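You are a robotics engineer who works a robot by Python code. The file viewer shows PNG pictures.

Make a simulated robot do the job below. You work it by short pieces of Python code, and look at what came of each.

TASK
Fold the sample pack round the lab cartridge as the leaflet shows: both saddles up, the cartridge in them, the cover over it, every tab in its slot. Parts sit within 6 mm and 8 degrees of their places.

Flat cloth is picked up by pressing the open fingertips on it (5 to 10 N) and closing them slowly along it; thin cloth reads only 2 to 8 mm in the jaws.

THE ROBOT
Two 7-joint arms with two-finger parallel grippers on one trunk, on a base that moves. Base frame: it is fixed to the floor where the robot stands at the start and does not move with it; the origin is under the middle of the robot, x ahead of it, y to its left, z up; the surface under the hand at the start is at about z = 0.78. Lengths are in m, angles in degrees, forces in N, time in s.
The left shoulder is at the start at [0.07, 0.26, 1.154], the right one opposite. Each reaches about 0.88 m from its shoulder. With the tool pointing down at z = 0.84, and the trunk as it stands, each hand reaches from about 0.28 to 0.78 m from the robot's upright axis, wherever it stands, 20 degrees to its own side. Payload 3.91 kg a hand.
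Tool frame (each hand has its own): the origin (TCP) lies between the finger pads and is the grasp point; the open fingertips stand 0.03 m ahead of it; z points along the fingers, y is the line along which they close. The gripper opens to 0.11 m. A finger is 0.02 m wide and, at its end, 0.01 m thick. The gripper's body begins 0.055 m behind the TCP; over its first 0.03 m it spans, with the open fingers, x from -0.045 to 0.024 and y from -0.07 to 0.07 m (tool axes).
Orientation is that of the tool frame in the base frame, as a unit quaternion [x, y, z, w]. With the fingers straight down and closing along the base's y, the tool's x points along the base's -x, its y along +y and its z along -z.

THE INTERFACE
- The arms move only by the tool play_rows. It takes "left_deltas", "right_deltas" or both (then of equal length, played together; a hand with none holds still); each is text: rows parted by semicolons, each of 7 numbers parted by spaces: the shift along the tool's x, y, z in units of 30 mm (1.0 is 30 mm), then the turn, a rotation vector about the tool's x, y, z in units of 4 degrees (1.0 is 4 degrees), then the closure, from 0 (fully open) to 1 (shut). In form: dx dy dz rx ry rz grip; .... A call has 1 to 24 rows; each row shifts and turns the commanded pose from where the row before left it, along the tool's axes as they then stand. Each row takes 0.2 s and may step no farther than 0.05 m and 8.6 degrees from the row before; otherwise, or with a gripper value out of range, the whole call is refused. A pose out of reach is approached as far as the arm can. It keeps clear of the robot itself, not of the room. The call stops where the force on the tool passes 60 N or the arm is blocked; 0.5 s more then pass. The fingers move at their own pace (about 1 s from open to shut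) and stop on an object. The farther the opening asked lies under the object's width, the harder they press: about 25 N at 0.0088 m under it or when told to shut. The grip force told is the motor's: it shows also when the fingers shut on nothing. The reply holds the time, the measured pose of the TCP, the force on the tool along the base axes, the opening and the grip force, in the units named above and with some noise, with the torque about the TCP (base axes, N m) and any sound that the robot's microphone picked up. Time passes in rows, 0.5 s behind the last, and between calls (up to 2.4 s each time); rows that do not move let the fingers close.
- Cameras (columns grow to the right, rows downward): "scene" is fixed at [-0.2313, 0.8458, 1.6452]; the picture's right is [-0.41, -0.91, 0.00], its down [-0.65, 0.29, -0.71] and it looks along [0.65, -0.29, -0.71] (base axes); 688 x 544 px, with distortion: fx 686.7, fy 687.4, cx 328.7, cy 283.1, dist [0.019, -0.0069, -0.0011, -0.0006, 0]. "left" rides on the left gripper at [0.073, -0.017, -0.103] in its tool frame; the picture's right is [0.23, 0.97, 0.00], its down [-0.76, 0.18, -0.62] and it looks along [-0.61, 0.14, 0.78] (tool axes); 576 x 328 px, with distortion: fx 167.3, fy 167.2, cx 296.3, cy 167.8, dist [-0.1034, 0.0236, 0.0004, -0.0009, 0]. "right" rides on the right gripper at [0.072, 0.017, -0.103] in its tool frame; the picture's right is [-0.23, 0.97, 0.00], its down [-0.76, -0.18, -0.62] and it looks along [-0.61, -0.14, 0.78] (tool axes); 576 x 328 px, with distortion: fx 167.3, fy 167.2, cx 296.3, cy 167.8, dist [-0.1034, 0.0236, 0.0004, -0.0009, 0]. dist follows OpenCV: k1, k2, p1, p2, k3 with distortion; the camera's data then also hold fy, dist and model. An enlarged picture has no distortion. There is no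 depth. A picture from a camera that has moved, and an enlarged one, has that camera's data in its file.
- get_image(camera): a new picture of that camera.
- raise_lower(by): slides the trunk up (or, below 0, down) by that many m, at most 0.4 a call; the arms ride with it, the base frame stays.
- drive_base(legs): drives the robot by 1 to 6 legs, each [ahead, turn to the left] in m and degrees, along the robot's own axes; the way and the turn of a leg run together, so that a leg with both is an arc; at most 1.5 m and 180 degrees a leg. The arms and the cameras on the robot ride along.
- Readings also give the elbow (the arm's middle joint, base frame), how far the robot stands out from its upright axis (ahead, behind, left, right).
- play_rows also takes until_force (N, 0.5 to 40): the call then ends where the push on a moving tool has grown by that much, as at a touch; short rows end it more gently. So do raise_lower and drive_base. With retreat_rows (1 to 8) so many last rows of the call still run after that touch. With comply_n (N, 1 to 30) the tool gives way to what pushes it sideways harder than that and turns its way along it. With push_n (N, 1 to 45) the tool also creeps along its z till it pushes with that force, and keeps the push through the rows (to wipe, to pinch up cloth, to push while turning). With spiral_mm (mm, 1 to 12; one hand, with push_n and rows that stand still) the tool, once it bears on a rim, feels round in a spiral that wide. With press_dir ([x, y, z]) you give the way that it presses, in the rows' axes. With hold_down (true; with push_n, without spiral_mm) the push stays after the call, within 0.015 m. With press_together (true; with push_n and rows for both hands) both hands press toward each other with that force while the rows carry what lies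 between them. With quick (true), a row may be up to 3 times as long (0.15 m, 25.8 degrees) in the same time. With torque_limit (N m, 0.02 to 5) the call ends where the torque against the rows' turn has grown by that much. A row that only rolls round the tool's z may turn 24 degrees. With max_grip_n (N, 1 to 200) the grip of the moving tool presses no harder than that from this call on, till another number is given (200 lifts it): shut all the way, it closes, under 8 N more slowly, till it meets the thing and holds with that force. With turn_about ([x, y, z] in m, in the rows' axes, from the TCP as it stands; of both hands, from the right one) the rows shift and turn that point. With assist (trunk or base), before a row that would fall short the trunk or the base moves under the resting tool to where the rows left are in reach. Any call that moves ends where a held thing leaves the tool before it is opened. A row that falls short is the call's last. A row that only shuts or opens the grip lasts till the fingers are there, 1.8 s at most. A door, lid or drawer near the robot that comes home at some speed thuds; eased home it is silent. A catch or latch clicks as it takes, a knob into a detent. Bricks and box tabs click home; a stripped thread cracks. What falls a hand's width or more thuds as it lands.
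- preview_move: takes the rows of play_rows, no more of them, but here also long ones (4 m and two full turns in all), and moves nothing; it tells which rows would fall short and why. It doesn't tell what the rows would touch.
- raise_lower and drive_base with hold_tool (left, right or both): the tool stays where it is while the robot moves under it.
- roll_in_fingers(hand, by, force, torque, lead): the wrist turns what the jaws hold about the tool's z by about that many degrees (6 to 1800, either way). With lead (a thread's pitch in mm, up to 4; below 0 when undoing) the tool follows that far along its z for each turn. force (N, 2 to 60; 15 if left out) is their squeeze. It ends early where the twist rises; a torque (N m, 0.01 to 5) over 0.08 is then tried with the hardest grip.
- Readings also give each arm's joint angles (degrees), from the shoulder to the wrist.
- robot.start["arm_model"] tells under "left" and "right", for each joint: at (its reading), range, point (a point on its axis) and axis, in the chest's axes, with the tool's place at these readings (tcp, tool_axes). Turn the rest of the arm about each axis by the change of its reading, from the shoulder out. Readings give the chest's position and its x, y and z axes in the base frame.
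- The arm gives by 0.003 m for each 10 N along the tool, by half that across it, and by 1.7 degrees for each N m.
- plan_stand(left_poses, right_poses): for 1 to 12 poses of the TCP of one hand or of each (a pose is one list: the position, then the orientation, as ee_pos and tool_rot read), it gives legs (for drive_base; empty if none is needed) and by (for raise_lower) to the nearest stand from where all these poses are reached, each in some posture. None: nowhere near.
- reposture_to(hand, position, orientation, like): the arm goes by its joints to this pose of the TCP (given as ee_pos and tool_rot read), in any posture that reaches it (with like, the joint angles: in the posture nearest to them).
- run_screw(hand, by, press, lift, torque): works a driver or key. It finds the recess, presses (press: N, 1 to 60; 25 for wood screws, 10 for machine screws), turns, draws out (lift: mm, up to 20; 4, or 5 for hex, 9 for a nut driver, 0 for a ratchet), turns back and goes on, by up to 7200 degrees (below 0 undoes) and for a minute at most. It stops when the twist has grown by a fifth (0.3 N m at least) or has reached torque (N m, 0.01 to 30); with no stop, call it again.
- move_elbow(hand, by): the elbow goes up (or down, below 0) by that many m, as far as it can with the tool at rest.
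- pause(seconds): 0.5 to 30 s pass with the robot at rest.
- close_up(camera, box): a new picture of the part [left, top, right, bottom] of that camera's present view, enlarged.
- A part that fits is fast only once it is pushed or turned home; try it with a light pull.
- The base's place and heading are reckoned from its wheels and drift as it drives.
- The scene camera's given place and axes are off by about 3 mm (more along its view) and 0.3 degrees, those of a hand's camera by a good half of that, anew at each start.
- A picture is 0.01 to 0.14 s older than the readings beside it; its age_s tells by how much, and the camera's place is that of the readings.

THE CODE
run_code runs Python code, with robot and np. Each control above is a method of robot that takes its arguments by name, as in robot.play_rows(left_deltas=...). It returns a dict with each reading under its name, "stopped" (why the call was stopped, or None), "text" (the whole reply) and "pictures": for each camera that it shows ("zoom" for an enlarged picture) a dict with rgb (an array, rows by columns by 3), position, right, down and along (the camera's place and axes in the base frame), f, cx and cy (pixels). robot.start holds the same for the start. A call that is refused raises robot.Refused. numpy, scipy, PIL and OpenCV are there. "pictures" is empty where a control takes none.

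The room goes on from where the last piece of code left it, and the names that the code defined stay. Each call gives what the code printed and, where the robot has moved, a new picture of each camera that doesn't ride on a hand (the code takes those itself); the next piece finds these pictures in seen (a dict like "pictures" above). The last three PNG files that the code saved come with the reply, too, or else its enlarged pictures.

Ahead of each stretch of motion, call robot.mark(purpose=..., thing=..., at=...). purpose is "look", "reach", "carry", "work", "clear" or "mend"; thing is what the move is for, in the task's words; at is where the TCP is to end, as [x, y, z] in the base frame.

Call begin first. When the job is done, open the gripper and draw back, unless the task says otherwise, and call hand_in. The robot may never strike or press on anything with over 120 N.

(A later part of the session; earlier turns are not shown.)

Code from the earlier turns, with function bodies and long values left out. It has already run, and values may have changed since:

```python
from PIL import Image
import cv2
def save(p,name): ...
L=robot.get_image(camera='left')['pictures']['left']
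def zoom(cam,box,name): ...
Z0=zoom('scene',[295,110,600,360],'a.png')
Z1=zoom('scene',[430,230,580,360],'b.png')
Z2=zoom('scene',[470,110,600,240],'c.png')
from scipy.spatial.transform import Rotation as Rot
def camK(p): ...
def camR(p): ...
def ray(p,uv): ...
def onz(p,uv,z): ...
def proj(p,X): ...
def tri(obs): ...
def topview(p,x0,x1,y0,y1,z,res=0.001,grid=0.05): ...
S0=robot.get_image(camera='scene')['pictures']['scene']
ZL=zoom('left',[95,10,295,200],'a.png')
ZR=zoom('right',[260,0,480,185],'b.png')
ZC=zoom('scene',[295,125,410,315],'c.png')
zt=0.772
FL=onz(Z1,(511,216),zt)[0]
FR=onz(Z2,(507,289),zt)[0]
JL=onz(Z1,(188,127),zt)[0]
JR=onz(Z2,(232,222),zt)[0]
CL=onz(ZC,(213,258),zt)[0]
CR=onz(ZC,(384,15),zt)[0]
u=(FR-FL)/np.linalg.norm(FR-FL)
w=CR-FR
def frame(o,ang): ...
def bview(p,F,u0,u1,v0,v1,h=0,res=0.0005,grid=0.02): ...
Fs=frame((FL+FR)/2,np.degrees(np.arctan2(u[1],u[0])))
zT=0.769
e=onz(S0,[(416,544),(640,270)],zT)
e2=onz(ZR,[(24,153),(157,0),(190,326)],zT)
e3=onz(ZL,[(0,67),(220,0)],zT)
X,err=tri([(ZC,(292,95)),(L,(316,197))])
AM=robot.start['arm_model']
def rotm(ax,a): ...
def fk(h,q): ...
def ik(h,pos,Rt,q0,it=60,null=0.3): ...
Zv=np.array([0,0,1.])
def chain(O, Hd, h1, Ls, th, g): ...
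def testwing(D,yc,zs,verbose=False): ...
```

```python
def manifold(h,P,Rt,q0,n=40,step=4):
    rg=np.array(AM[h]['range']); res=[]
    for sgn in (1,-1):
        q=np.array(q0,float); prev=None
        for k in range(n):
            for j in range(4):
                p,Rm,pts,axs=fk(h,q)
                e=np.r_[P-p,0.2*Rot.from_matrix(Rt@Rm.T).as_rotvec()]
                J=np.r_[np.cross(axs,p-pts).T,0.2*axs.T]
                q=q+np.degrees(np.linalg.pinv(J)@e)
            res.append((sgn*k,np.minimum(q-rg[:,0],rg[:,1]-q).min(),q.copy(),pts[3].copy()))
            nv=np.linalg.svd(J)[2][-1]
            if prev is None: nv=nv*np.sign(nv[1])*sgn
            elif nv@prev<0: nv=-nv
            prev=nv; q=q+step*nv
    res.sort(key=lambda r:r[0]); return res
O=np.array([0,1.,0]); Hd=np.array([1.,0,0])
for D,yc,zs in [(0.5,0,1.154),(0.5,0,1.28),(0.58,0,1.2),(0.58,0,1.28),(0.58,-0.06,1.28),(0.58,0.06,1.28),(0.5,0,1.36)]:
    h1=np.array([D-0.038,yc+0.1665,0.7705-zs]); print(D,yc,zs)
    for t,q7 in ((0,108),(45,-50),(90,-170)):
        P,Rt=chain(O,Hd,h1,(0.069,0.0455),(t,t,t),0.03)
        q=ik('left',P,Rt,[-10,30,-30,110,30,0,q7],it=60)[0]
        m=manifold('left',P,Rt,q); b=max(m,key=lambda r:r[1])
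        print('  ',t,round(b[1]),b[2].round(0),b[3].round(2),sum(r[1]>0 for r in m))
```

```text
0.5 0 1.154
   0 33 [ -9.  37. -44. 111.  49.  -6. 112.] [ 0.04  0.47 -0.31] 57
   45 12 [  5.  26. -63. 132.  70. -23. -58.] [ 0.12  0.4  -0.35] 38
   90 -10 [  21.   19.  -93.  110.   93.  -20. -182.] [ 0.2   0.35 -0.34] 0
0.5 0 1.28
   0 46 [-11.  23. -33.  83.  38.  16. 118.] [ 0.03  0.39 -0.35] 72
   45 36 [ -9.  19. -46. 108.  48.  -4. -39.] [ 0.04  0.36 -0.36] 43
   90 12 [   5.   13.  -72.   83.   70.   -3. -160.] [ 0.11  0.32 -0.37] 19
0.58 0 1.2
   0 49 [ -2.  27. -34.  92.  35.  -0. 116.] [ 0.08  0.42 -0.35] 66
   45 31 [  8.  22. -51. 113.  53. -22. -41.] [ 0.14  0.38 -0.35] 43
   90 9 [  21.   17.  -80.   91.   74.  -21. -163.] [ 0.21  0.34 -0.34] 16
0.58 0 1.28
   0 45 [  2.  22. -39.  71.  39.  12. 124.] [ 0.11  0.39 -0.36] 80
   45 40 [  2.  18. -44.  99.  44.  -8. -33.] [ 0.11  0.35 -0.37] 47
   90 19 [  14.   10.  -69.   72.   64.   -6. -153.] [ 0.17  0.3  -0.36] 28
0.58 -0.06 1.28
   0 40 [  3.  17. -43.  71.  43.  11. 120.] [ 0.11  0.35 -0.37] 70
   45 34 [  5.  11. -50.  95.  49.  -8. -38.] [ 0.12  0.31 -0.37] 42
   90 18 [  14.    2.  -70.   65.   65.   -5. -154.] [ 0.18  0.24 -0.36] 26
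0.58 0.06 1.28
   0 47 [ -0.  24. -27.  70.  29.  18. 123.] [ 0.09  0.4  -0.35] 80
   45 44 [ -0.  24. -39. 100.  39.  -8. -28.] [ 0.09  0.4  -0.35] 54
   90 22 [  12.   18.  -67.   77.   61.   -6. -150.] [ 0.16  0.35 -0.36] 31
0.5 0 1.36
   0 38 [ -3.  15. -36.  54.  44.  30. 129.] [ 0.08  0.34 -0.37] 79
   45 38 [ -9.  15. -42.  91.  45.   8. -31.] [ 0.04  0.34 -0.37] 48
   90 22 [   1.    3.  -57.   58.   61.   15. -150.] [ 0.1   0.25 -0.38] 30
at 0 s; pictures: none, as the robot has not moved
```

```python
def show(r,keys=('left','right')):
    print('t',r['t'],'stopped',r['stopped'],'base',r['robot x, y, heading'],'chest',r['chest position'])
    for h in keys:
        print(h,'pos',r[h+'_ee_pos'],'rot',r[h+'_tool_rot'],'F',r[h+'_ft_force'],'T',r[h+'_ft_torque'],'w',r[h+'_width'],'gf',r[h+'_gripper_force'],'q',r[h+'_joint angles'])
    known=set(robot.start.keys())
    for k in r:
        if k not in known: print(k,r[k])
press0=Fs[0]+0.036*Fs[1]+0.105*Fs[2]; print(press0)
robot.mark(purpose='reach',thing='sample pack',at=[float(press0[0]),float(press0[1]),0.802])
r=robot.drive_base(legs=[[0,24.4]]); show(r)
r=robot.raise_lower(by=0.17); show(r); print(r['text'])
```

```text
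[0.6232 0.0568 0.772 ]
t 2.1 stopped None base [-0.0001, 0.0007, 24.6] chest [-0.0008, 0.0008, 1.1545]
left pos [0.1756, 0.5375, 1.162] rot [-0.213, 0.977, 0.0, 0.0] F [-0.7, -0.4, -0.4] T [-0.07, -0.02, 0.01] w 0.1103 gf 0.0 q [-7.5, 140.0, 21.1, 118.2, -67.6, 46.1, 141.1]
right pos [0.5045, 0.1446, 1.1829] rot [-0.211, 0.978, 0.0, 0.001] F [-1.0, 0.0, 0.4] T [-0.01, -0.01, 0.01] w 0.11 gf 0.0 q [152.3, -3.8, -146.7, 89.0, -26.7, 62.9, -172.5]
t 4.8 stopped None base [-0.0001, 0.0007, 24.6] chest [0.0001, 0.0015, 1.3239]
left pos [0.1764, 0.5375, 1.3309] rot [-0.212, 0.977, 0.0, 0.0] F [-0.2, -0.1, -0.1] T [-0.02, 0.02, 0.0] w 0.1103 gf 0.1 q [-7.5, 140.0, 21.1, 118.2, -67.6, 46.1, 141.1]
right pos [0.5072, 0.1453, 1.3523] rot [-0.211, 0.978, 0.001, 0.0] F [-0.8, -1.0, 0.4] T [0.04, -0.02, -0.02] w 0.11 gf 0.0 q [152.3, -3.8, -146.7, 89.1, -26.7, 62.8, -172.4]
t: 4.8
left_ee_pos: [0.1764, 0.5375, 1.3309]
left_tool_rot: [-0.212, 0.977, 0.0, 0.0]
left_ft_force: [-0.2, -0.1, -0.1]
left_ft_torque: [-0.02, 0.02, 0.0]
left_width: 0.1103
left_gripper_force: 0.1
left_joint angles: [-7.5, 140.0, 21.1, 118.2, -67.6, 46.1, 141.1]
left_elbow: [-0.0784, 0.5081, 1.6172]
right_ee_pos: [0.5072, 0.1453, 1.3523]
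right_tool_rot: [-0.211, 0.978, 0.001, 0.0]
right_ft_force: [-0.8, -1.0, 0.4]
right_ft_torque: [0.04, -0.02, -0.02]
right_width: 0.11
right_gripper_force: 0.0
right_joint angles: [152.3, -3.8, -146.7, 89.1, -26.7, 62.8, -172.4]
right_elbow: [0.3334, -0.0889, 1.646]
trunk travel left (down, up): [-0.834, 0.106]
robot x, y, heading: [-0.0001, 0.0007, 24.6]
stands out: [0.566, 0.284, 0.577, 0.323]
chest position: [0.0001, 0.0015, 1.3239]
chest axes: [[0.91, 0.4145, -0.0003], [-0.4145, 0.91, -0.0002], [0.0002, 0.0004, 1.0]]
at 5 s; pictures: scene
```

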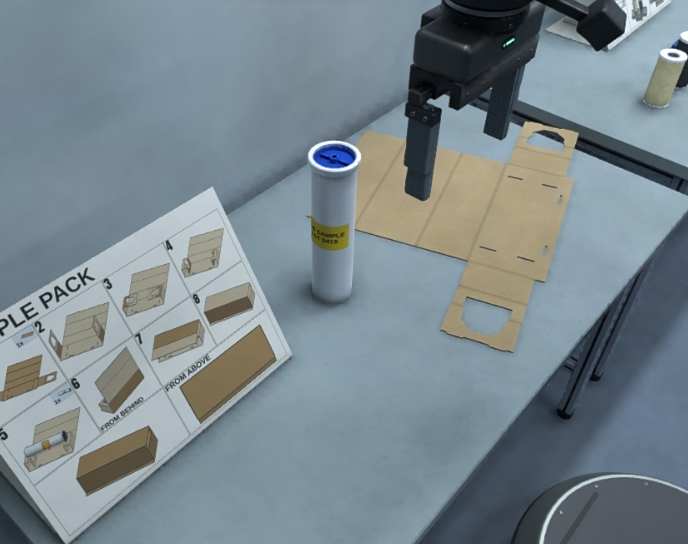

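```python
ST=r
def pose(h,st=None):
    st=st or ST; return np.array(st[h+'_ee_pos'],float),Rot.from_quat(st[h+'_tool_rot']).as_matrix()
def chest(st=None):
    st=st or ST; return np.array(st['chest position'],float),np.array(st['chest axes'],float).T
def w2c(P,Rt):
    c,Rc=chest(); return Rc.T@(P-c),Rc.T@Rt
def c2w(P,Rt):
    c,Rc=chest(); return c+Rc@P,Rc@Rt
def RT(x,z):
    z=np.array(z,float);z/=np.linalg.norm(z);x=np.array(x,float);x=x-(x@z)*z;x/=np.linalg.norm(x); return np.array([x,np.cross(z,x),z]).T
def quat(Rm): return [float(v) for v in Rot.from_matrix(Rm).as_quat()]
def fl(P): return [round(float(v),4) for v in P]
def rows(start,poses,grips):
    P0,R0=start; out=[]
    if np.isscalar(grips): grips=[grips]*len(poses)
    for (P,Rm),g in zip(poses,grips):
        d=R0.T@(P-P0)/0.03; w=np.degrees(Rot.from_matrix(R0.T@Rm).as_rotvec())/4
        out.append(' '.join('%.4f'%v for v in [*d,*w,g])); P0,R0=P,Rm
    return '; '.join(out)
def lin(a,b,n=None,ds=0.04,da=7.5,ease=False):
    dP=b[0]-a[0]; w=Rot.from_matrix(a[1].T@b[1]).as_rotvec()
    if n is None: n=int(max(1,np.ceil(np.linalg.norm(dP)/ds),np.ceil(np.degrees(np.linalg.norm(w))/da)))
    ts=np.arange(1,n+1)/n
    if ease: ts=0.5*ts+0.5*(3*ts**2-2*ts**3)
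    return [(a[0]+t*dP,a[1]@Rot.from_rotvec(t*w).as_matrix()) for t in ts]
def play(**k):
    global ST
    ST=robot.play_rows(**k); return ST
def grab(cam): return robot.get_image(camera=cam)['pictures'][cam]
Ub,Vb=Fs[1],Fs[2]
Pa=press0+np.array([0,0,0.03+0.16]); Ra=RT(-Vb,-Zv)
Pc,Rc=w2c(Pa,Ra)
qa,ep,er,mg,pts=ik('right',Pc,Rc,[20,30,30,80,-20,-60,20],it=100); print(qa.round(0),ep,er,mg)
q0=np.array(ST['right_joint angles'])
for t in np.linspace(0,1,11):
    p,Rm,pts,_=fk('right',q0+(qa-q0)*t); print(round(t,1),p,Rm[:,2].round(2),pts[3])
print(robot.preview_move(right_deltas=rows(pose('right'),lin(pose('right'),(Pa-[0,0,0.16],Ra),n=8),0))['text'])
```

```text
[  34.   -1.  -10.   85.   11. -115.  -19.] 0.014923232839881638 4.502960291548336 0.0
0.0 [ 0.5199 -0.0799  0.0293] [ 0.  0. -1.] [ 0.2678 -0.2183  0.3214]
0.1 [ 0.5289  0.0364 -0.0319] [ 0.06  0.26 -0.97] [ 0.3255 -0.2147  0.2771]
0.2 [ 0.5118  0.1509 -0.0492] [ 0.06  0.57 -0.82] [ 0.3729 -0.2123  0.2236]
0.3 [ 0.4958  0.2382 -0.0181] [ 0.08  0.84 -0.54] [ 0.4092 -0.2114  0.1631]
0.4 [0.5086 0.2773 0.0424] [ 0.2   0.96 -0.19] [ 0.4337 -0.2123  0.0973]
0.5 [0.562  0.259  0.0948] [0.45 0.89 0.07] [ 0.4457 -0.2148  0.0283]
0.6 [0.6422 0.1885 0.1005] [0.74 0.66 0.13] [ 0.4448 -0.2191 -0.0423]
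0.7 [0.7153 0.0837 0.0387] [ 0.93  0.35 -0.07] [ 0.4307 -0.225  -0.1123]
0.8 [ 0.7438 -0.0312 -0.0821] [ 0.89  0.08 -0.45] [ 0.4032 -0.2322 -0.1794]
0.9 [ 0.7056 -0.1331 -0.2291] [ 0.57 -0.05 -0.82] [ 0.3622 -0.2405 -0.2412]
1.0 [ 0.6049 -0.2079 -0.3606] [ 0.08 -0.   -1.  ] [ 0.3087 -0.2495 -0.2948]
right hand would fall short: row 1, 2, 3, 4, 5, 6, 7, 8 (row 1: joint 3, 7 at its end (1 is at the shoulder); short by 0.036 m and 2.0 degrees; another posture of the arm reaches the last pose; with assist the robot looks for a place from which the rows are in reach)
at 5 s; pictures: scene
```

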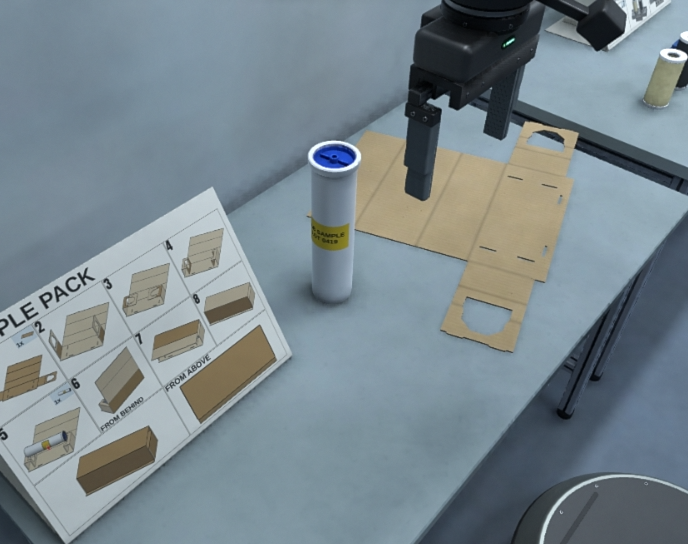

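```python
def best(h,P,Rt,seed,chestframe=False,pr=False):
    if not chestframe: P,Rt=w2c(P,Rt)
    q=ik(h,P,Rt,seed,it=80)[0]
    m=manifold(h,P,Rt,q,n=50,step=5)
    if pr:
        for a in m[::4]: print('   ',round(a[1]),a[2].round(0),a[3].round(2))
    return max(m,key=lambda r:r[1])
Pa=press0+np.array([0,0,0.03+0.08])
print(best('right',Pa,Ra,[20,30,30,80,-20,-60,20],pr=True))
print(best('right',press0+[0,0,0.03],Ra,[20,30,30,80,-20,-60,20]))
print(best('right',np.array([0.573,-0.036,0.802-1.324]),RT([-1,0,0],-Zv),[20,30,30,80,-20,-60,20],chestframe=True))
```

```text
-24 [  50.    1.    5.   39. -108.  -94.   86.] [ 0.38 -0.27 -0.22]
    -27 [  50.   -2.   19.   35. -111. -107.   83.] [ 0.38 -0.25 -0.22]
    -30 [  51.   -5.   32.   31. -114. -121.   81.] [ 0.38 -0.24 -0.22]
    -32 [  53.   -7.   46.   27. -116. -134.   78.] [ 0.38 -0.23 -0.21]
    -29 [  51.   -9.   48.   33. -113. -134.   72.] [ 0.38 -0.22 -0.22]
    -21 [  48.   -9.   39.   43. -105. -125.   66.] [ 0.36 -0.22 -0.24]
    -10 [  44.   -9.   32.   52.  -94. -118.   56.] [ 0.35 -0.21 -0.25]
    1 [  40.   -9.   27.   59.  -81. -114.   46.] [ 0.33 -0.21 -0.27]
    4 [  37.   -9.   21.   65.  -67. -111.   35.] [ 0.32 -0.21 -0.28]
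    6 [  34.   -8.   16.   70.  -52. -109.   24.] [ 0.31 -0.22 -0.29]
    7 [  32.   -7.   10.   73.  -37. -108.   13.] [ 0.3  -0.22 -0.3 ]
    8 [  31.   -5.    4.   75.  -22. -107.    2.] [ 0.29 -0.23 -0.31]
    8 [  30.   -4.   -3.   76.   -6. -107.   -9.] [ 0.29 -0.24 -0.31]
    8 [  30.   -2.   -7.   76.    6. -107.  -17.] [ 0.29 -0.24 -0.31]
    8 [  31.   -1.  -13.   75.   21. -107.  -27.] [ 0.29 -0.25 -0.31]
    7 [  33.    0.  -19.   73.   37. -108.  -38.] [ 0.3  -0.25 -0.3 ]
    6 [  35.    1.  -25.   70.   52. -109.  -49.] [ 0.31 -0.26 -0.29]
    4 [  38.    2.  -30.   66.   67. -111.  -60.] [ 0.32 -0.26 -0.28]
    1 [  41.    2.  -35.   60.   81. -114.  -71.] [ 0.34 -0.25 -0.27]
    -10 [  44.    1.  -41.   52.   94. -118.  -82.] [ 0.35 -0.25 -0.25]
    -21 [  48.    1.  -47.   43.  105. -125.  -91.] [ 0.37 -0.24 -0.24]
    -29 [  52.    0.  -55.   33.  113. -135.  -98.] [ 0.38 -0.24 -0.22]
    -32 [  53.   -2.  -53.   27.  116. -134. -104.] [ 0.38 -0.22 -0.21]
    -30 [  51.   -4.  -40.   31.  114. -121. -107.] [ 0.38 -0.21 -0.22]
    -28 [  50.   -6.  -26.   35.  112. -107. -109.] [ 0.37 -0.2  -0.22]
(1, np.float64(8.305137714549346), array([  30.1729,   -2.7214,   -5.6433,   76.419 ,    1.6979, -106.6949,  -13.9192]), array([ 0.2863, -0.2394, -0.3111]))
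(38, np.float64(28.245242634732676), array([  73.2214,   11.9556, -118.7548,   52.9376,  -54.432 ,    4.8054,  118.2618]), array([ 0.4253, -0.3122, -0.1227]))
(8, np.float64(15.314737268308356), array([ 50.6506,  -7.6853, -39.8222,  30.2961, -63.409 , -61.2517,  92.794 ]), array([ 0.3728, -0.1901, -0.2176]))
at 5 s; pictures: none, as the robot has not moved
```

```python
for P,Rt,cf in [(press0+[0,0,0.03],Ra,False),(np.array([0.573,-0.036,0.802-1.324]),RT([-1,0,0],-Zv),True)]:
    if not cf: P,Rt=w2c(P,Rt)
    q,ep,er,mg,pts=ik('right',P,Rt,[30,-3,-6,76,2,-107,-14],null=0); print(q.round(0),ep,er,mg)
robot.mark(purpose='reach',thing='sample pack',at=fl(press0+[0,0,0.03]))
try:
    ST=robot.reposture_to(hand='right',position=fl(Pa),orientation=quat(Ra),like=[30,0,-8,76,6,-107,-17]); show(ST)
    R1=grab('right'); save(R1,'a.png')
except robot.Refused as e: print(e)
```

```text
[ 29.  -3.  -5.  63.   2. -93. -14.] 2.2887833992611187e-16 3.058528506849976e-14 20.095424986284986
[ 33. -15. -21.  53.  13. -88.  12.] 2.6703474716024767e-16 2.937177323241922e-14 8.133327239200188
it found no way there; nothing moved
at 5 s; pictures: scene
```

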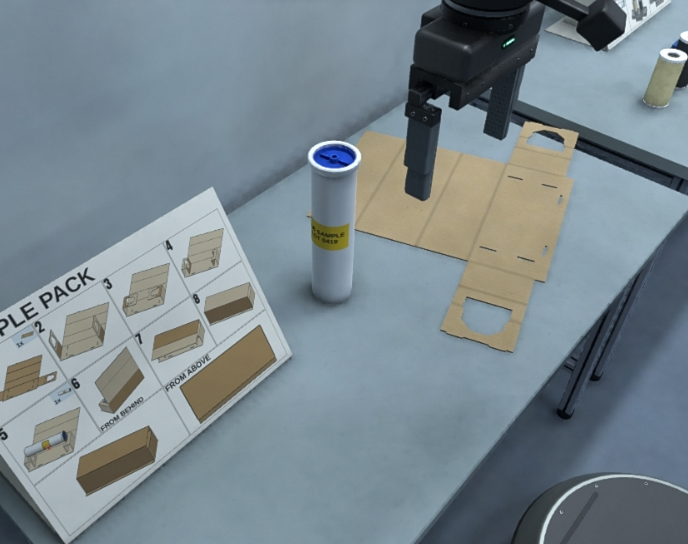

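```python
Ra=RT(Vb,-Zv)
press0=Fs[0]+0.036*Fs[1]+0.095*Fs[2]
Pa=press0+np.array([0,0,0.03+0.05])
def spinpath(a,b,n):
    out=[]; w=Rot.from_matrix(a[1].T@b[1]).as_rotvec()
    for t in np.arange(1,n+1)/n:
        s=0.5*t+0.5*(3*t*t-2*t**3)
        out.append((a[0]+s*(b[0]-a[0]),a[1]@Rot.from_rotvec(t*w).as_matrix()))
    return out
pth=spinpath(pose('right'),(Pa,Ra),20)
print(rows(pose('right'),pth,0)[:200])
print(robot.preview_move(right_deltas=rows(pose('right'),pth,0))['text'])
hd=np.radians(24.5); Nn=np.array([np.cos(hd),np.sin(hd),0]); Aa=np.array([np.sin(hd),-np.cos(hd),0])
p2=pth[3::4]+[(Pa-[0,0,0.05],Ra)]+lin((Pa-[0,0,0.05],Ra),(0.565*Nn+0.036*Aa+[0,0,0.802],RT(Nn,-Zv)),n=5)
print(robot.preview_move(right_deltas=rows(pose('right'),p2,0))['text'])
q=np.array(ST['right_joint angles'])
for P,Rt in p2:
    q,ep,er,mg,pts=ik('right',*w2c(P,Rt),q,it=30); print(q.round(0),round(ep,4),round(mg),pts[3])
```

```text
-0.0568 -0.1265 0.4771 0.0007 -0.0019 2.0166 0.0000; -0.0913 -0.1449 0.5897 0.0007 -0.0019 2.0166 0.0000; -0.1295 -0.1528 0.6897 0.0007 -0.0019 2.0166 0.0000; -0.1685 -0.1500 0.7773 0.0007 -0.0019 2.0
every row is in reach
every row is in reach
[ 136.    7. -126.   92.  -60.   45. -155.] 0.0 17 [ 0.3469 -0.2784  0.259 ]
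[ 119.   13. -119.   95.  -66.   27. -125.] 0.0 18 [ 0.4037 -0.32    0.1706]
[ 102.   17. -116.   91.  -67.   11. -100.] 0.0 17 [ 0.4338 -0.3472  0.0641]
[  86.   19. -111.   78.  -67.    1.  -81.] 0.0 17 [ 0.4345 -0.3586 -0.0386]
[  74.   19. -104.   64.  -66.   -5.  -63.] 0.0 18 [ 0.4216 -0.3527 -0.1087]
[ 67.  16. -99.  52. -64.  -9. -72.] 0.0 20 [ 0.4102 -0.3328 -0.1518]
[ 66.  12. -97.  51. -66. -11. -67.] 0.0 18 [ 0.4122 -0.3088 -0.1567]
[ 66.   8. -96.  49. -67. -12. -61.] 0.0 17 [ 0.4136 -0.2817 -0.1597]
[ 65.   3. -95.  45. -67. -13. -57.] 0.0 17 [ 0.4128 -0.2515 -0.1625]
[ 64.  -2. -94.  40. -68. -14. -54.] 0.0 16 [ 0.4089 -0.2179 -0.1654]
[ 63.  -8. -90.  32. -69. -17. -54.] 0.0 15 [ 0.4005 -0.1791 -0.1678]
at 5 s; pictures: scene
```

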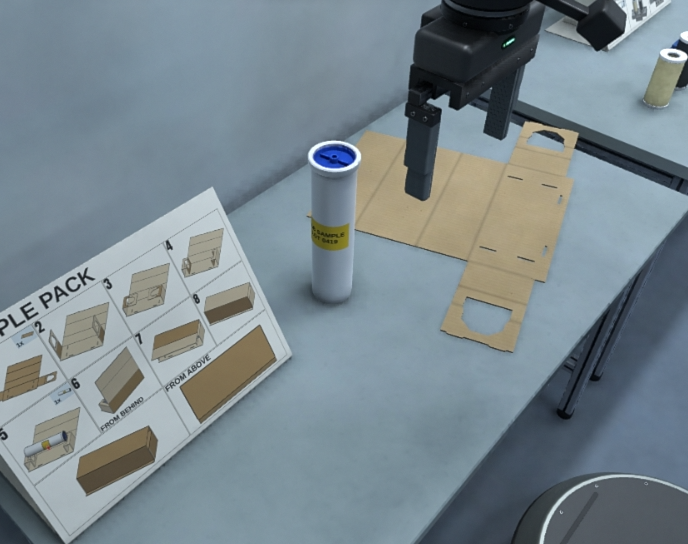

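```python
robot.mark(purpose='reach',thing='sample pack',at=fl(press0+[0,0,0.03]))
play(right_deltas=rows(pose('right'),pth,0)); show(ST)
R1=grab('right'); save(R1,'a.png')
Image.fromarray(bview(R1,Fs,-0.25,0.25,-0.05,0.3,res=0.0005,grid=0.02)).save('b.png')
```

```text
t 9.5 stopped None base [-0.0001, 0.0007, 24.6] chest [-0.0002, 0.0013, 1.3239]
left pos [0.1746, 0.5377, 1.3324] rot [-0.212, 0.977, 0.0, 0.0] F [0.2, 0.1, 0.7] T [0.01, 0.0, 0.04] w 0.1103 gf 0.1 q [-7.4, 140.1, 21.1, 118.2, -67.6, 46.1, 141.1]
right pos [0.6153, 0.0487, 0.8533] rot [0.931, 0.365, 0.0, -0.001] F [0.7, -0.3, 0.3] T [0.01, -0.02, 0.01] w 0.11 gf 0.0 q [80.8, 16.6, -120.6, 67.8, -55.8, 3.7, -53.5]
right joints allow a turn about the tool's z of [250.0, -130.0]
at 9 s; pictures: scene, a.png, b.png
```

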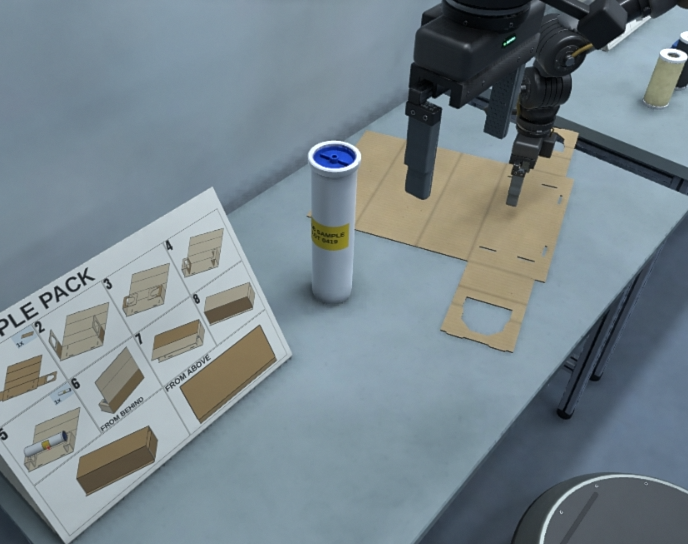

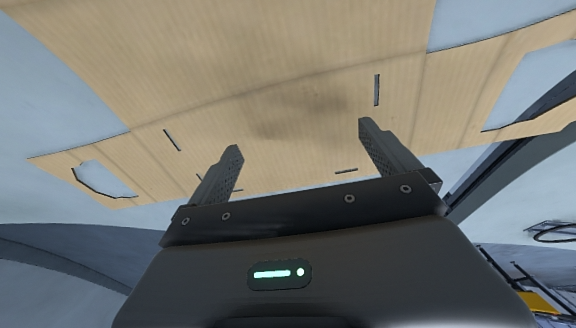

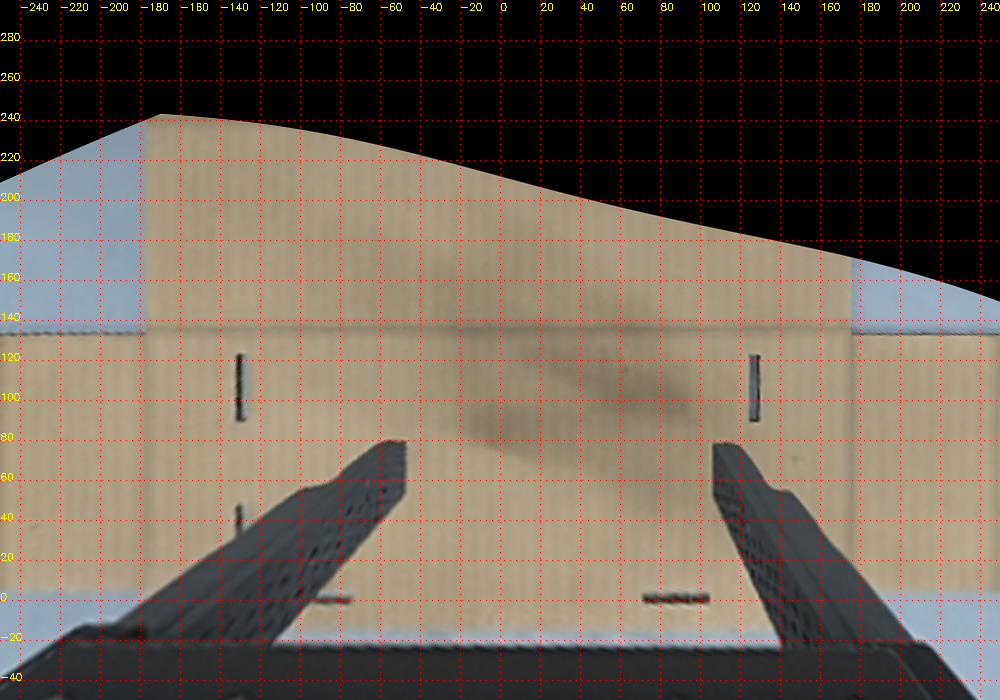

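```python
p0=pose('right')
tgt=(np.array([p0[0][0],p0[0][1],0.798]),Ra)
play(right_deltas=rows(p0,lin(p0,(np.array([*p0[0][:2],0.824]),Ra),n=2),0))
p0=pose('right')
play(right_deltas=rows(p0,lin(p0,tgt,n=12),0),until_force=3); show(ST); print(ST['text'][:300])
R2=grab('right'); save(R2,'a.png')
```

```text
t 12.2 stopped stopped in row 8 (right hand): the force on the tool changed by as much as was asked; the commanded pose now lies on the row's line, as far along as the tool got base [-0.0001, 0.0007, 24.6] chest [-0.0001, 0.0012, 1.3239]
left pos [0.1747, 0.5377, 1.3323] rot [-0.212, 0.977, 0.0, 0.0] F [0.2, 1.0, -0.8] T [-0.04, 0.01, -0.01] w 0.1103 gf 0.0 q [-7.4, 140.1, 21.1, 118.2, -67.6, 46.1, 141.1]
right pos [0.616, 0.0482, 0.8131] rot [0.929, 0.37, 0.001, 0.003] F [-0.3, -0.1, 0.2] T [0.03, 0.0, 0.0] w 0.11 gf 0.0 q [76.3, 14.0, -122.2, 60.7, -52.6, 4.0, -56.8]
right joints allow a turn about the tool's z of [360.0, -130.0]
stopped in row 8 (right hand) the force on the tool changed by as much as was asked; the commanded pose now lies on the row's line, as far along as the tool got
t: 12.2
left_ee_pos: [0.1747, 0.5377, 1.3323]
left_tool_rot: [-0.212, 0.977, 0.0, 0.0]
left_ft_force: [0.2, 1.0, -0.8]
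left_ft_torque: [-0.04, 0.01, -0.01]
left_width: 0.1103
left_gripper_force: 0.0
left_joint angles: [-7.4, 140.1, 21.1, 118.2, -67.6, 46.1, 141.1]
left_elbow: [-0.0784, 0.5081, 1.617
at 12 s; pictures: scene, a.png
```

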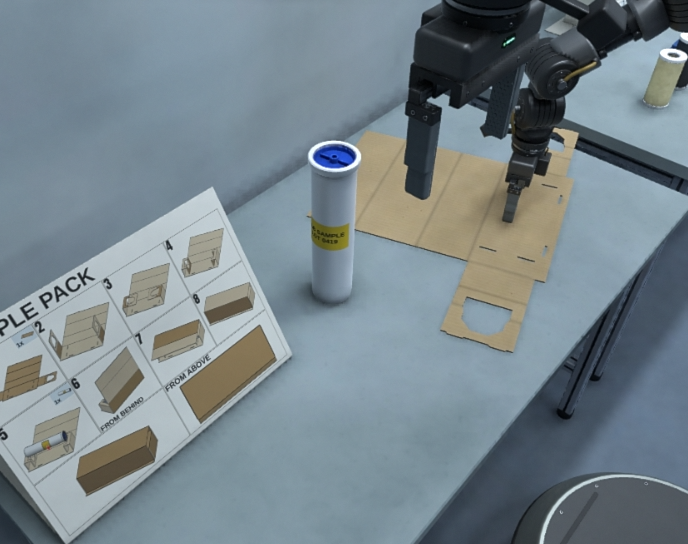

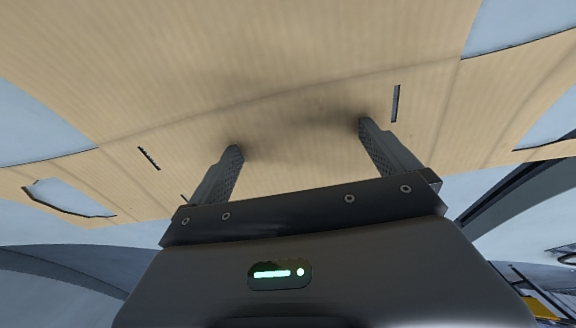

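```python
zt=0.783; zT=0.78
FL=onz(Z1,(511,216),zt)[0]; FR=onz(Z2,(507,289),zt)[0]
u=(FR-FL); Fs=frame((FL+FR)/2,np.degrees(np.arctan2(u[1],u[0]))); print(Fs,np.linalg.norm(u))
for nm,p,uv in [('scene',S0,[(416,544),(640,270)]),('right',ZR,[(24,153),(157,0)]),('left',ZL,[(0,67),(220,0)])]:
    e=onz(p,uv,zT); print(nm,e@Nn,e@Aa)
Fr=frame([0.5165,0.0135,zt],-47.2)
Image.fromarray(bview(R2,Fr,-0.36,0.36,-0.02,0.2,res=0.0005,grid=0.02)).save('a.png')
Image.fromarray(bview(Z0,Fs,-0.2,0.2,0.12,0.5,res=0.0004,grid=0.01)).save('b.png')
```

```text
(array([0.5124, 0.022 , 0.783 ]), array([ 0.6822, -0.7311,  0.    ]), array([0.7311, 0.6822, 0.    ])) 0.3274537056746501
scene [0.313  0.3108] [-0.499   0.1804]
right [0.3134 0.3131] [0.4766 0.188 ]
left [0.3164 0.3205] [0.4337 0.0623]
at 12 s; pictures: a.png, b.png
```

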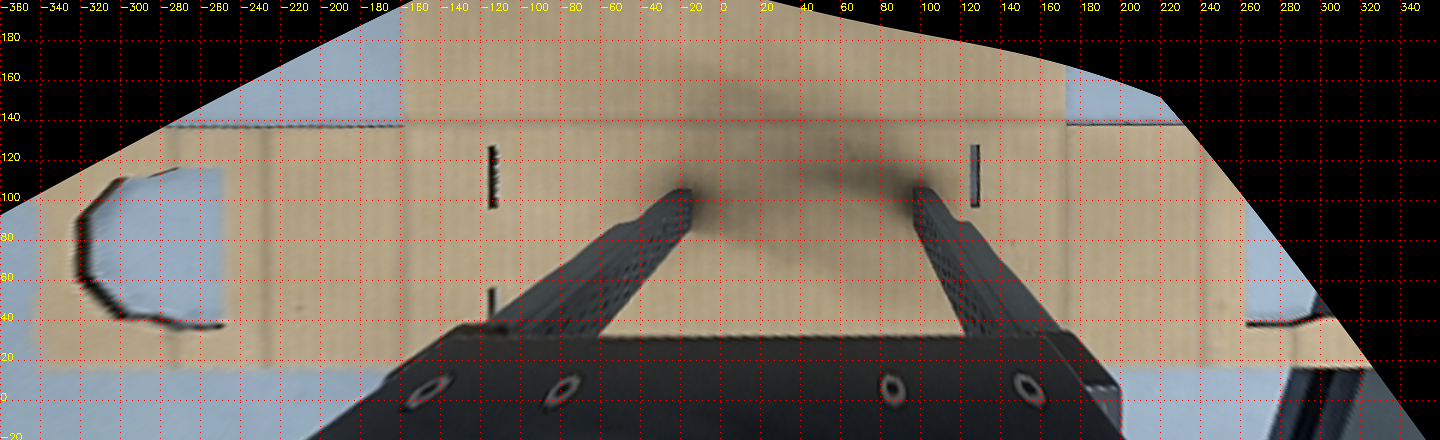

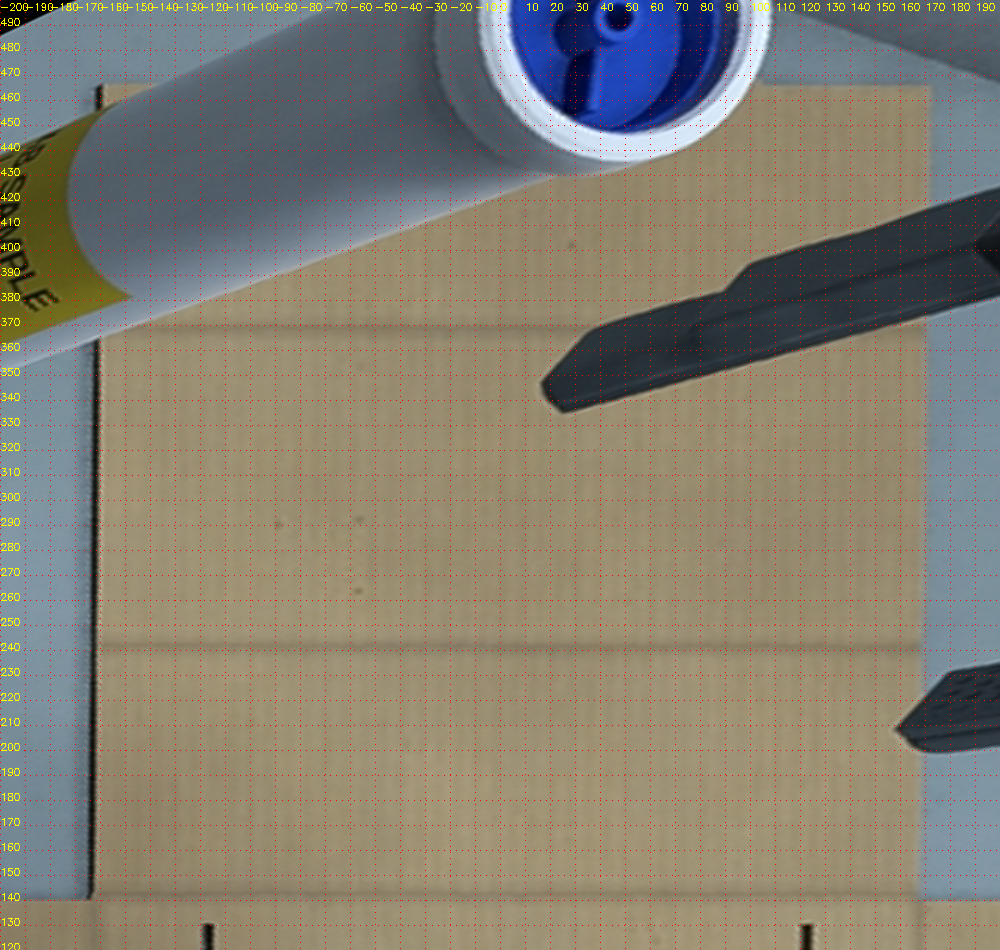

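```python
Fr=frame(Fr[0]+0.0067*Fr[1]-0.0025*Fr[2],-47.0)
p0=pose('right'); uv=np.array([(p0[0]-Fr[0])@Fr[1],(p0[0]-Fr[0])@Fr[2]]); print(uv)
Rz=Rot.from_euler('z',-65.5+47.0,degrees=True).as_matrix()
tg=(0.555*Nn+(0.02+uv[0])*Aa+np.array([0,0,p0[0][2]]),RT(Rz@p0[1][:,0],-Zv))
robot.mark(purpose='carry',thing='sample pack',at=fl(0.36*Nn+0.055*Aa+[0,0,0.813]))
pth=[p0]*3+lin(p0,tg,n=14,ease=True)
play(right_deltas=rows(p0,pth,0),push_n=10,hold_down=True); show(ST,['right'])
R3=grab('right'); save(R3,'a.png')
```

```text
[0.0358 0.099 ]
t 16.2 stopped None base [-0.0001, 0.0007, 24.6] chest [-0.0007, -0.0003, 1.3236]
right pos [0.5286, 0.1805, 0.8133] rot [0.977, 0.214, 0.003, -0.001] F [1.6, -1.8, 9.5] T [-0.02, 0.03, 0.05] w 0.1098 gf 0.1 q [71.5, -2.9, -113.7, 51.1, -60.9, -1.1, -32.5]
right_still pressing with 10
right joints allow a turn about the tool's z of [330.0, -160.0]
at 16 s; pictures: scene, a.png
```

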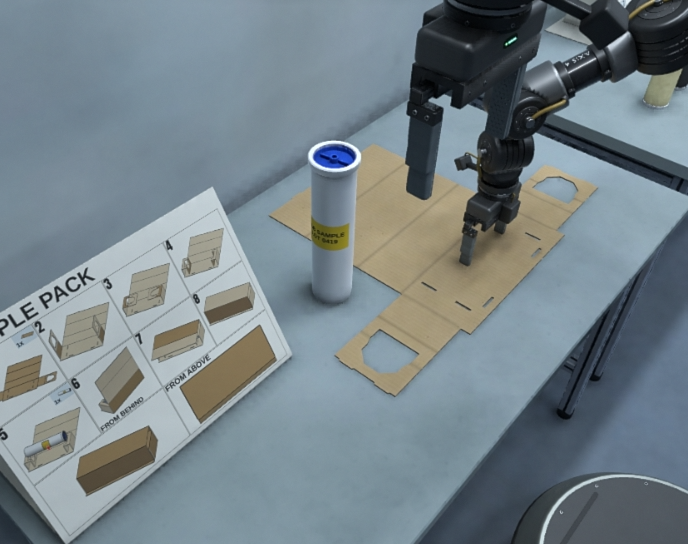

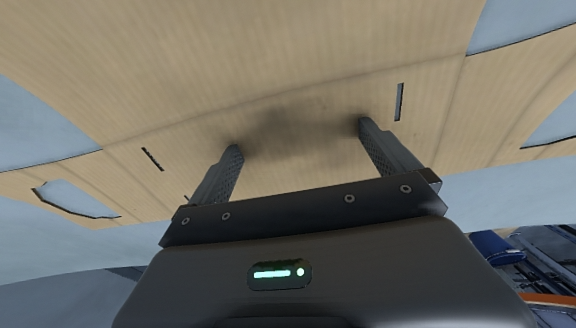

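```python
p0=pose('right')
Fr=frame(np.r_[(p0[0]-0.0358*Aa-0.099*Nn)[:2],zt],-65.5)
Image.fromarray(bview(R3,Fr,-0.36,0.36,-0.02,0.2,res=0.0005,grid=0.02)).save('a.png')
Zs=zoom('scene',[320,170,690,470],'c.png')
Image.fromarray(bview(Zs,Fr,-0.38,0.38,-0.18,0.2,res=0.0006,grid=0.02)).save('b.png')
print(Fr[0]@Nn,Fr[0]@Aa)
```

```text
Traceback (most recent call last):
  File "code21", line 5, in <module>
    Zs=zoom('scene',[320,170,690,470],'c.png')
  File "code2", line 3, in zoom
    r=robot.close_up(camera=cam,box=box); p=r['pictures']['zoom']; save(p,name); return p
Refused: 690 is not a number from 0 to 688
at 16 s; pictures: a.png
```

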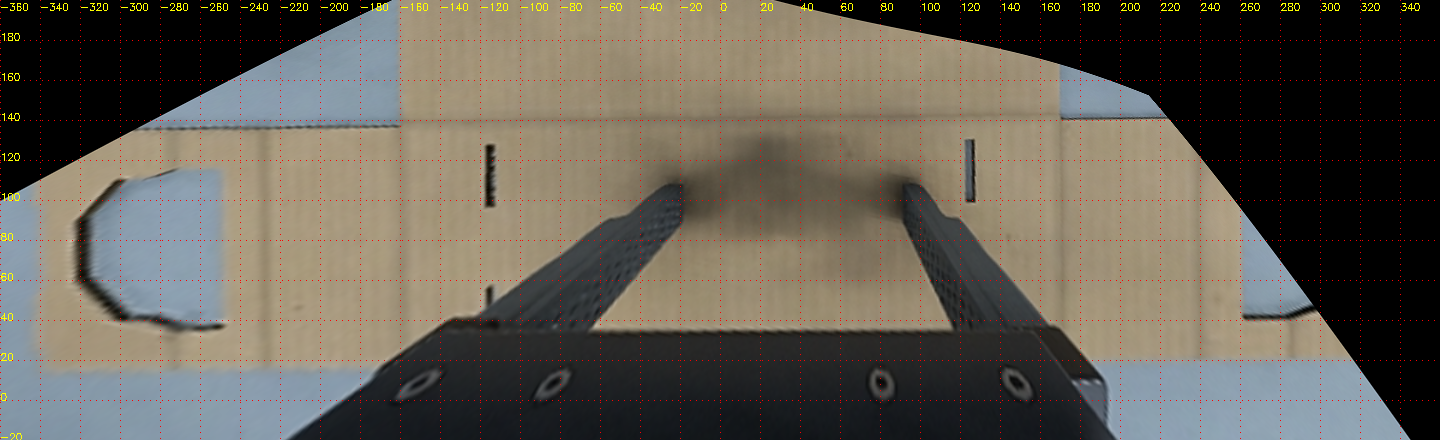

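```python
Zs=zoom('scene',[320,170,680,455],'c.png')
Image.fromarray(bview(Zs,Fr,-0.38,0.38,-0.18,0.2,res=0.0006,grid=0.02)).save('b.png')
print(Fr[0]@Nn,Fr[0]@Aa)
```

```text
0.45685765808479184 0.01915883867487189
at 16 s; pictures: c.png, b.png
```

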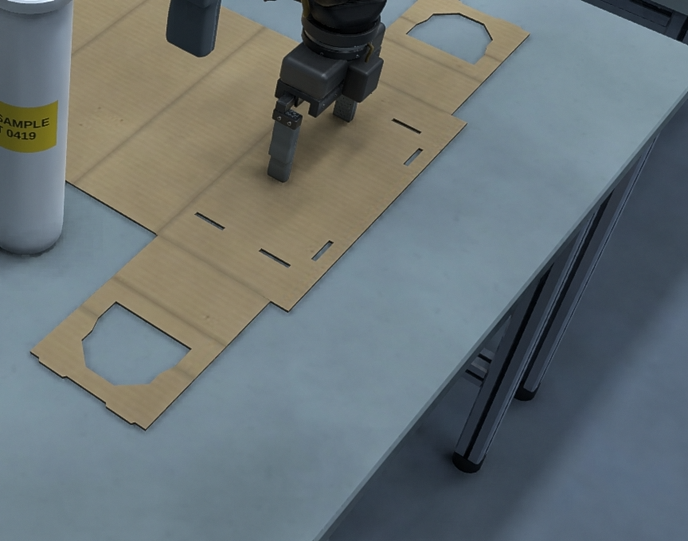

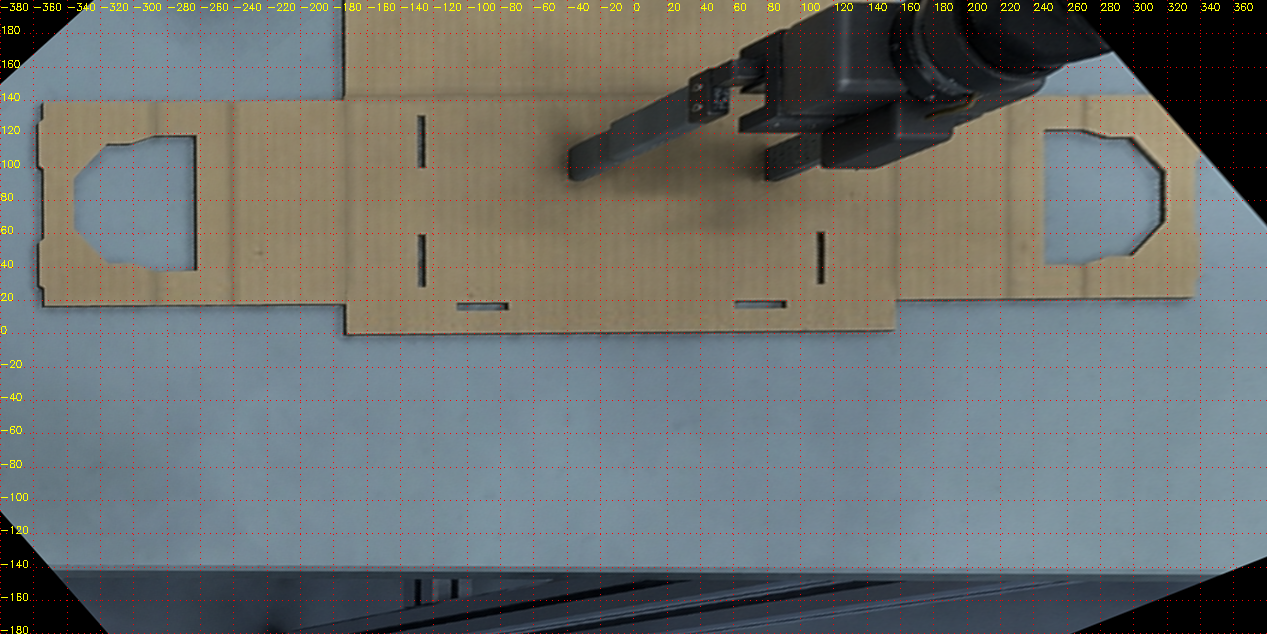

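```python
robot.mark(purpose='carry',thing='sample pack',at=fl(pose('right')[0]-0.195*Nn))
ST=robot.drive_base(legs=[[-0.195,0]]); show(ST)
R3=grab('right'); save(R3,'a.png')
p0=pose('right')
Fr=frame(np.r_[(p0[0]-0.0315*Aa-0.0995*Nn)[:2],zt],-65.0)
Image.fromarray(bview(R3,Fr,-0.36,0.36,-0.02,0.2,res=0.0005,grid=0.02)).save('b.png')
```

```text
t 18.2 stopped None base [-0.1741, -0.0762, 24.1] chest [-0.1752, -0.0793, 1.323]
left pos [0.0019, 0.4565, 1.333] rot [-0.211, 0.978, 0.0, 0.001] F [0.2, -0.1, 0.8] T [-0.01, 0.02, -0.01] w 0.1103 gf 0.1 q [-7.4, 140.1, 21.1, 118.2, -67.6, 46.1, 141.1]
right pos [0.3542, 0.099, 0.8131] rot [0.978, 0.211, 0.002, 0.0] F [0.8, -0.5, 10.3] T [0.01, 0.0, 0.0] w 0.1099 gf 0.0 q [71.4, -3.2, -113.8, 50.8, -60.9, -1.0, -32.5]
at 18 s; pictures: scene, a.png, b.png
```

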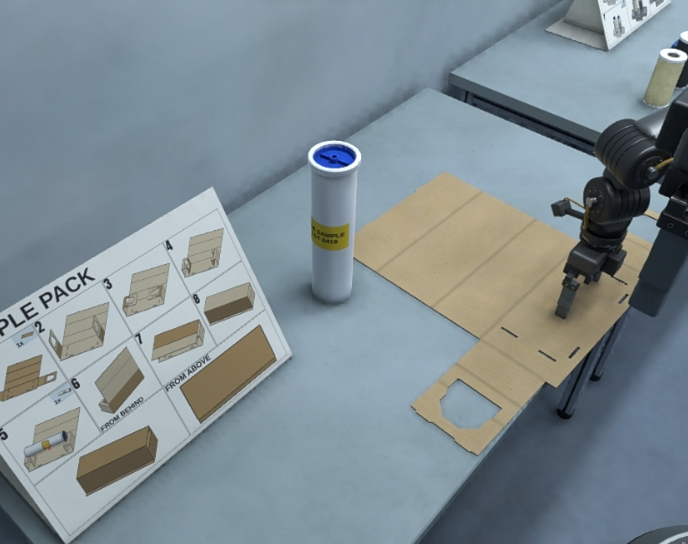

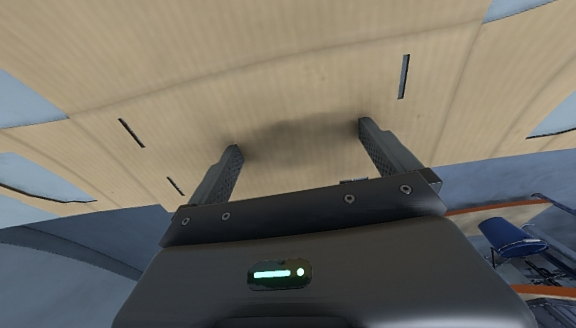

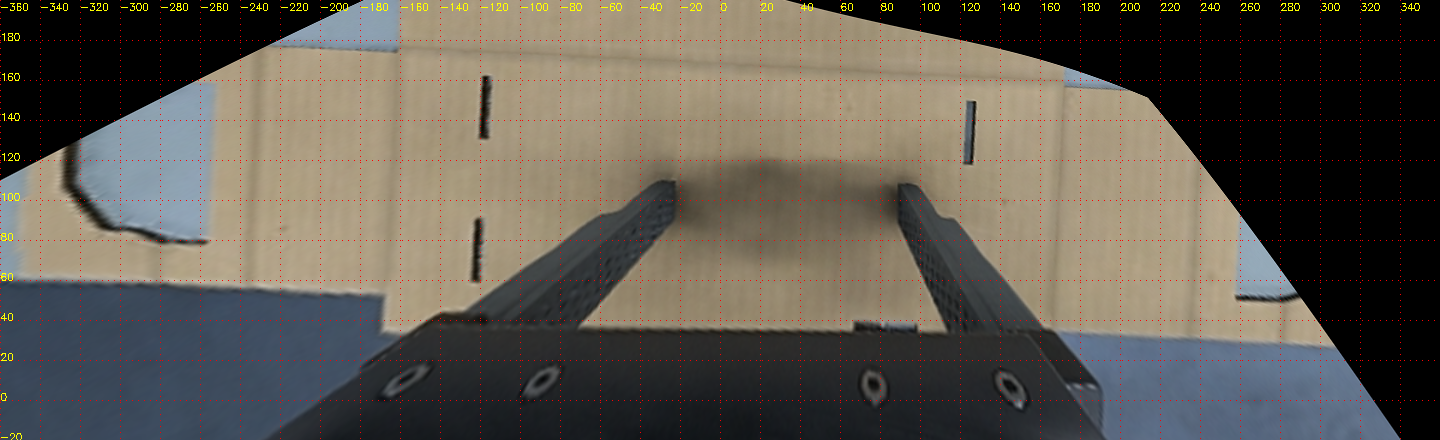

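```python
Fr=frame(Fr[0]+(-0.0045)*Fr[1]+0.0252*Fr[2],-65.0-3.0)
Zs=zoom('scene',[390,250,688,486],'c.png')
Image.fromarray(bview(Zs,Fr,-0.48,0.2,-0.06,0.2,res=0.0005,grid=0.02)).save('b.png')
Image.fromarray(bview(R3,Fr,-0.48,0.36,-0.04,0.18,res=0.0006,grid=0.02)).save('a.png')
```

```text
at 18 s; pictures: c.png, b.png, a.png
```

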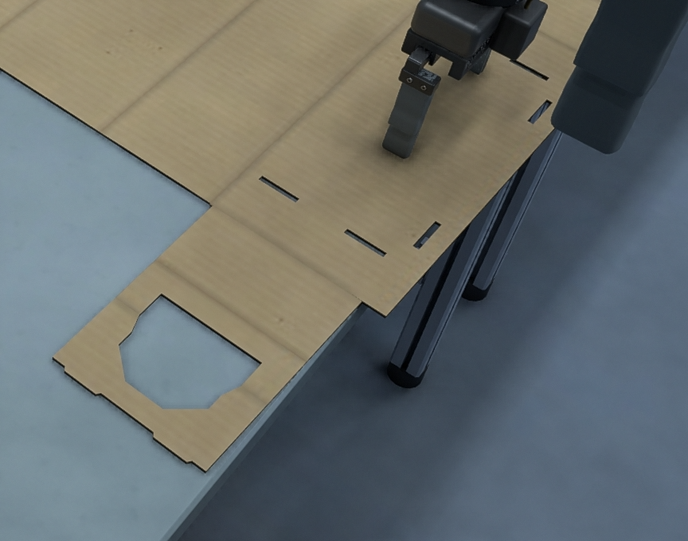

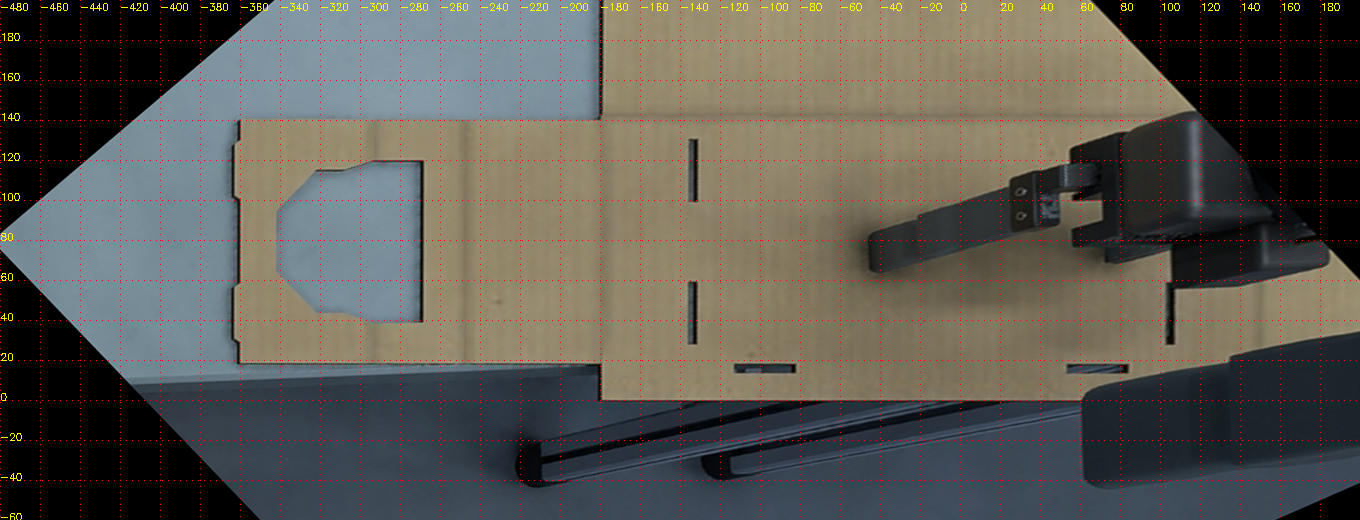

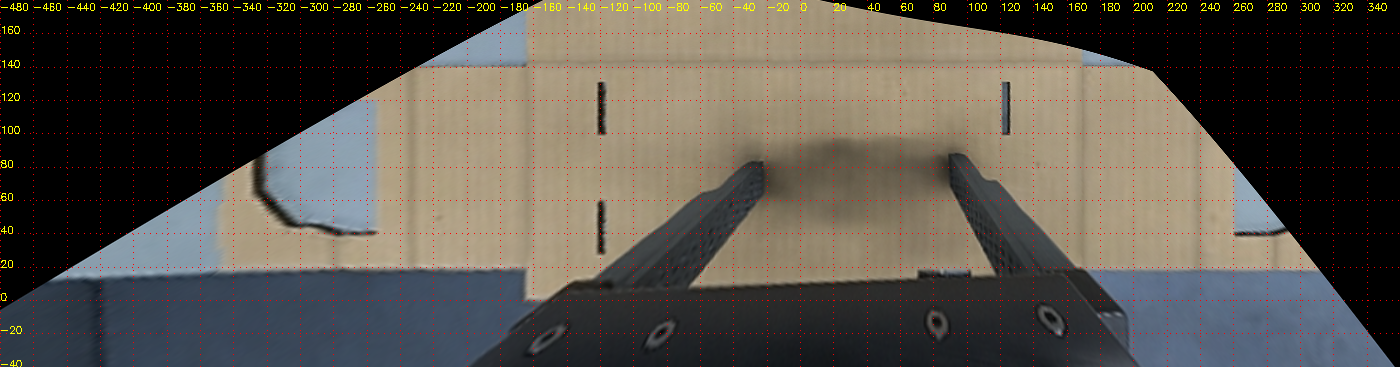

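```python
p0=pose('right')
Rz=Rot.from_euler('z',2.3,degrees=True).as_matrix()
tg=(p0[0]-0.030*Nn,RT(Rz@p0[1][:,0],-Zv))
robot.mark(purpose='carry',thing='sample pack',at=fl(tg[0]))
play(right_deltas=rows(p0,lin(p0,tg,n=6,ease=True),0),push_n=15,hold_down=True); show(ST,['right'])
p1=pose('right')
Fr=frame(np.r_[(p1[0]+Rz@(Fr[0]-p0[0]))[:2],zt],-68+2.3)
R3=grab('right')
Zs=zoom('scene',[390,250,688,486],'c.png')
Image.fromarray(bview(Zs,Fr,-0.48,0.2,-0.06,0.2,res=0.0005,grid=0.02)).save('b.png')
Image.fromarray(bview(R3,Fr,-0.48,0.36,-0.04,0.18,res=0.0006,grid=0.02)).save('a.png')
```

```text
t 19.8 stopped None base [-0.174, -0.0762, 24.1] chest [-0.1748, -0.0788, 1.324]
right pos [0.3297, 0.089, 0.8125] rot [0.973, 0.229, 0.002, -0.001] F [5.0, 1.5, 16.1] T [0.09, -0.04, -0.14] w 0.1098 gf 0.1 q [71.5, 0.0, -112.6, 60.9, -61.5, -6.0, -29.1]
right_still pressing with 15
right joints allow a turn about the tool's z of [310.0, -160.0]
at 20 s; pictures: scene, c.png, b.png, a.png
```

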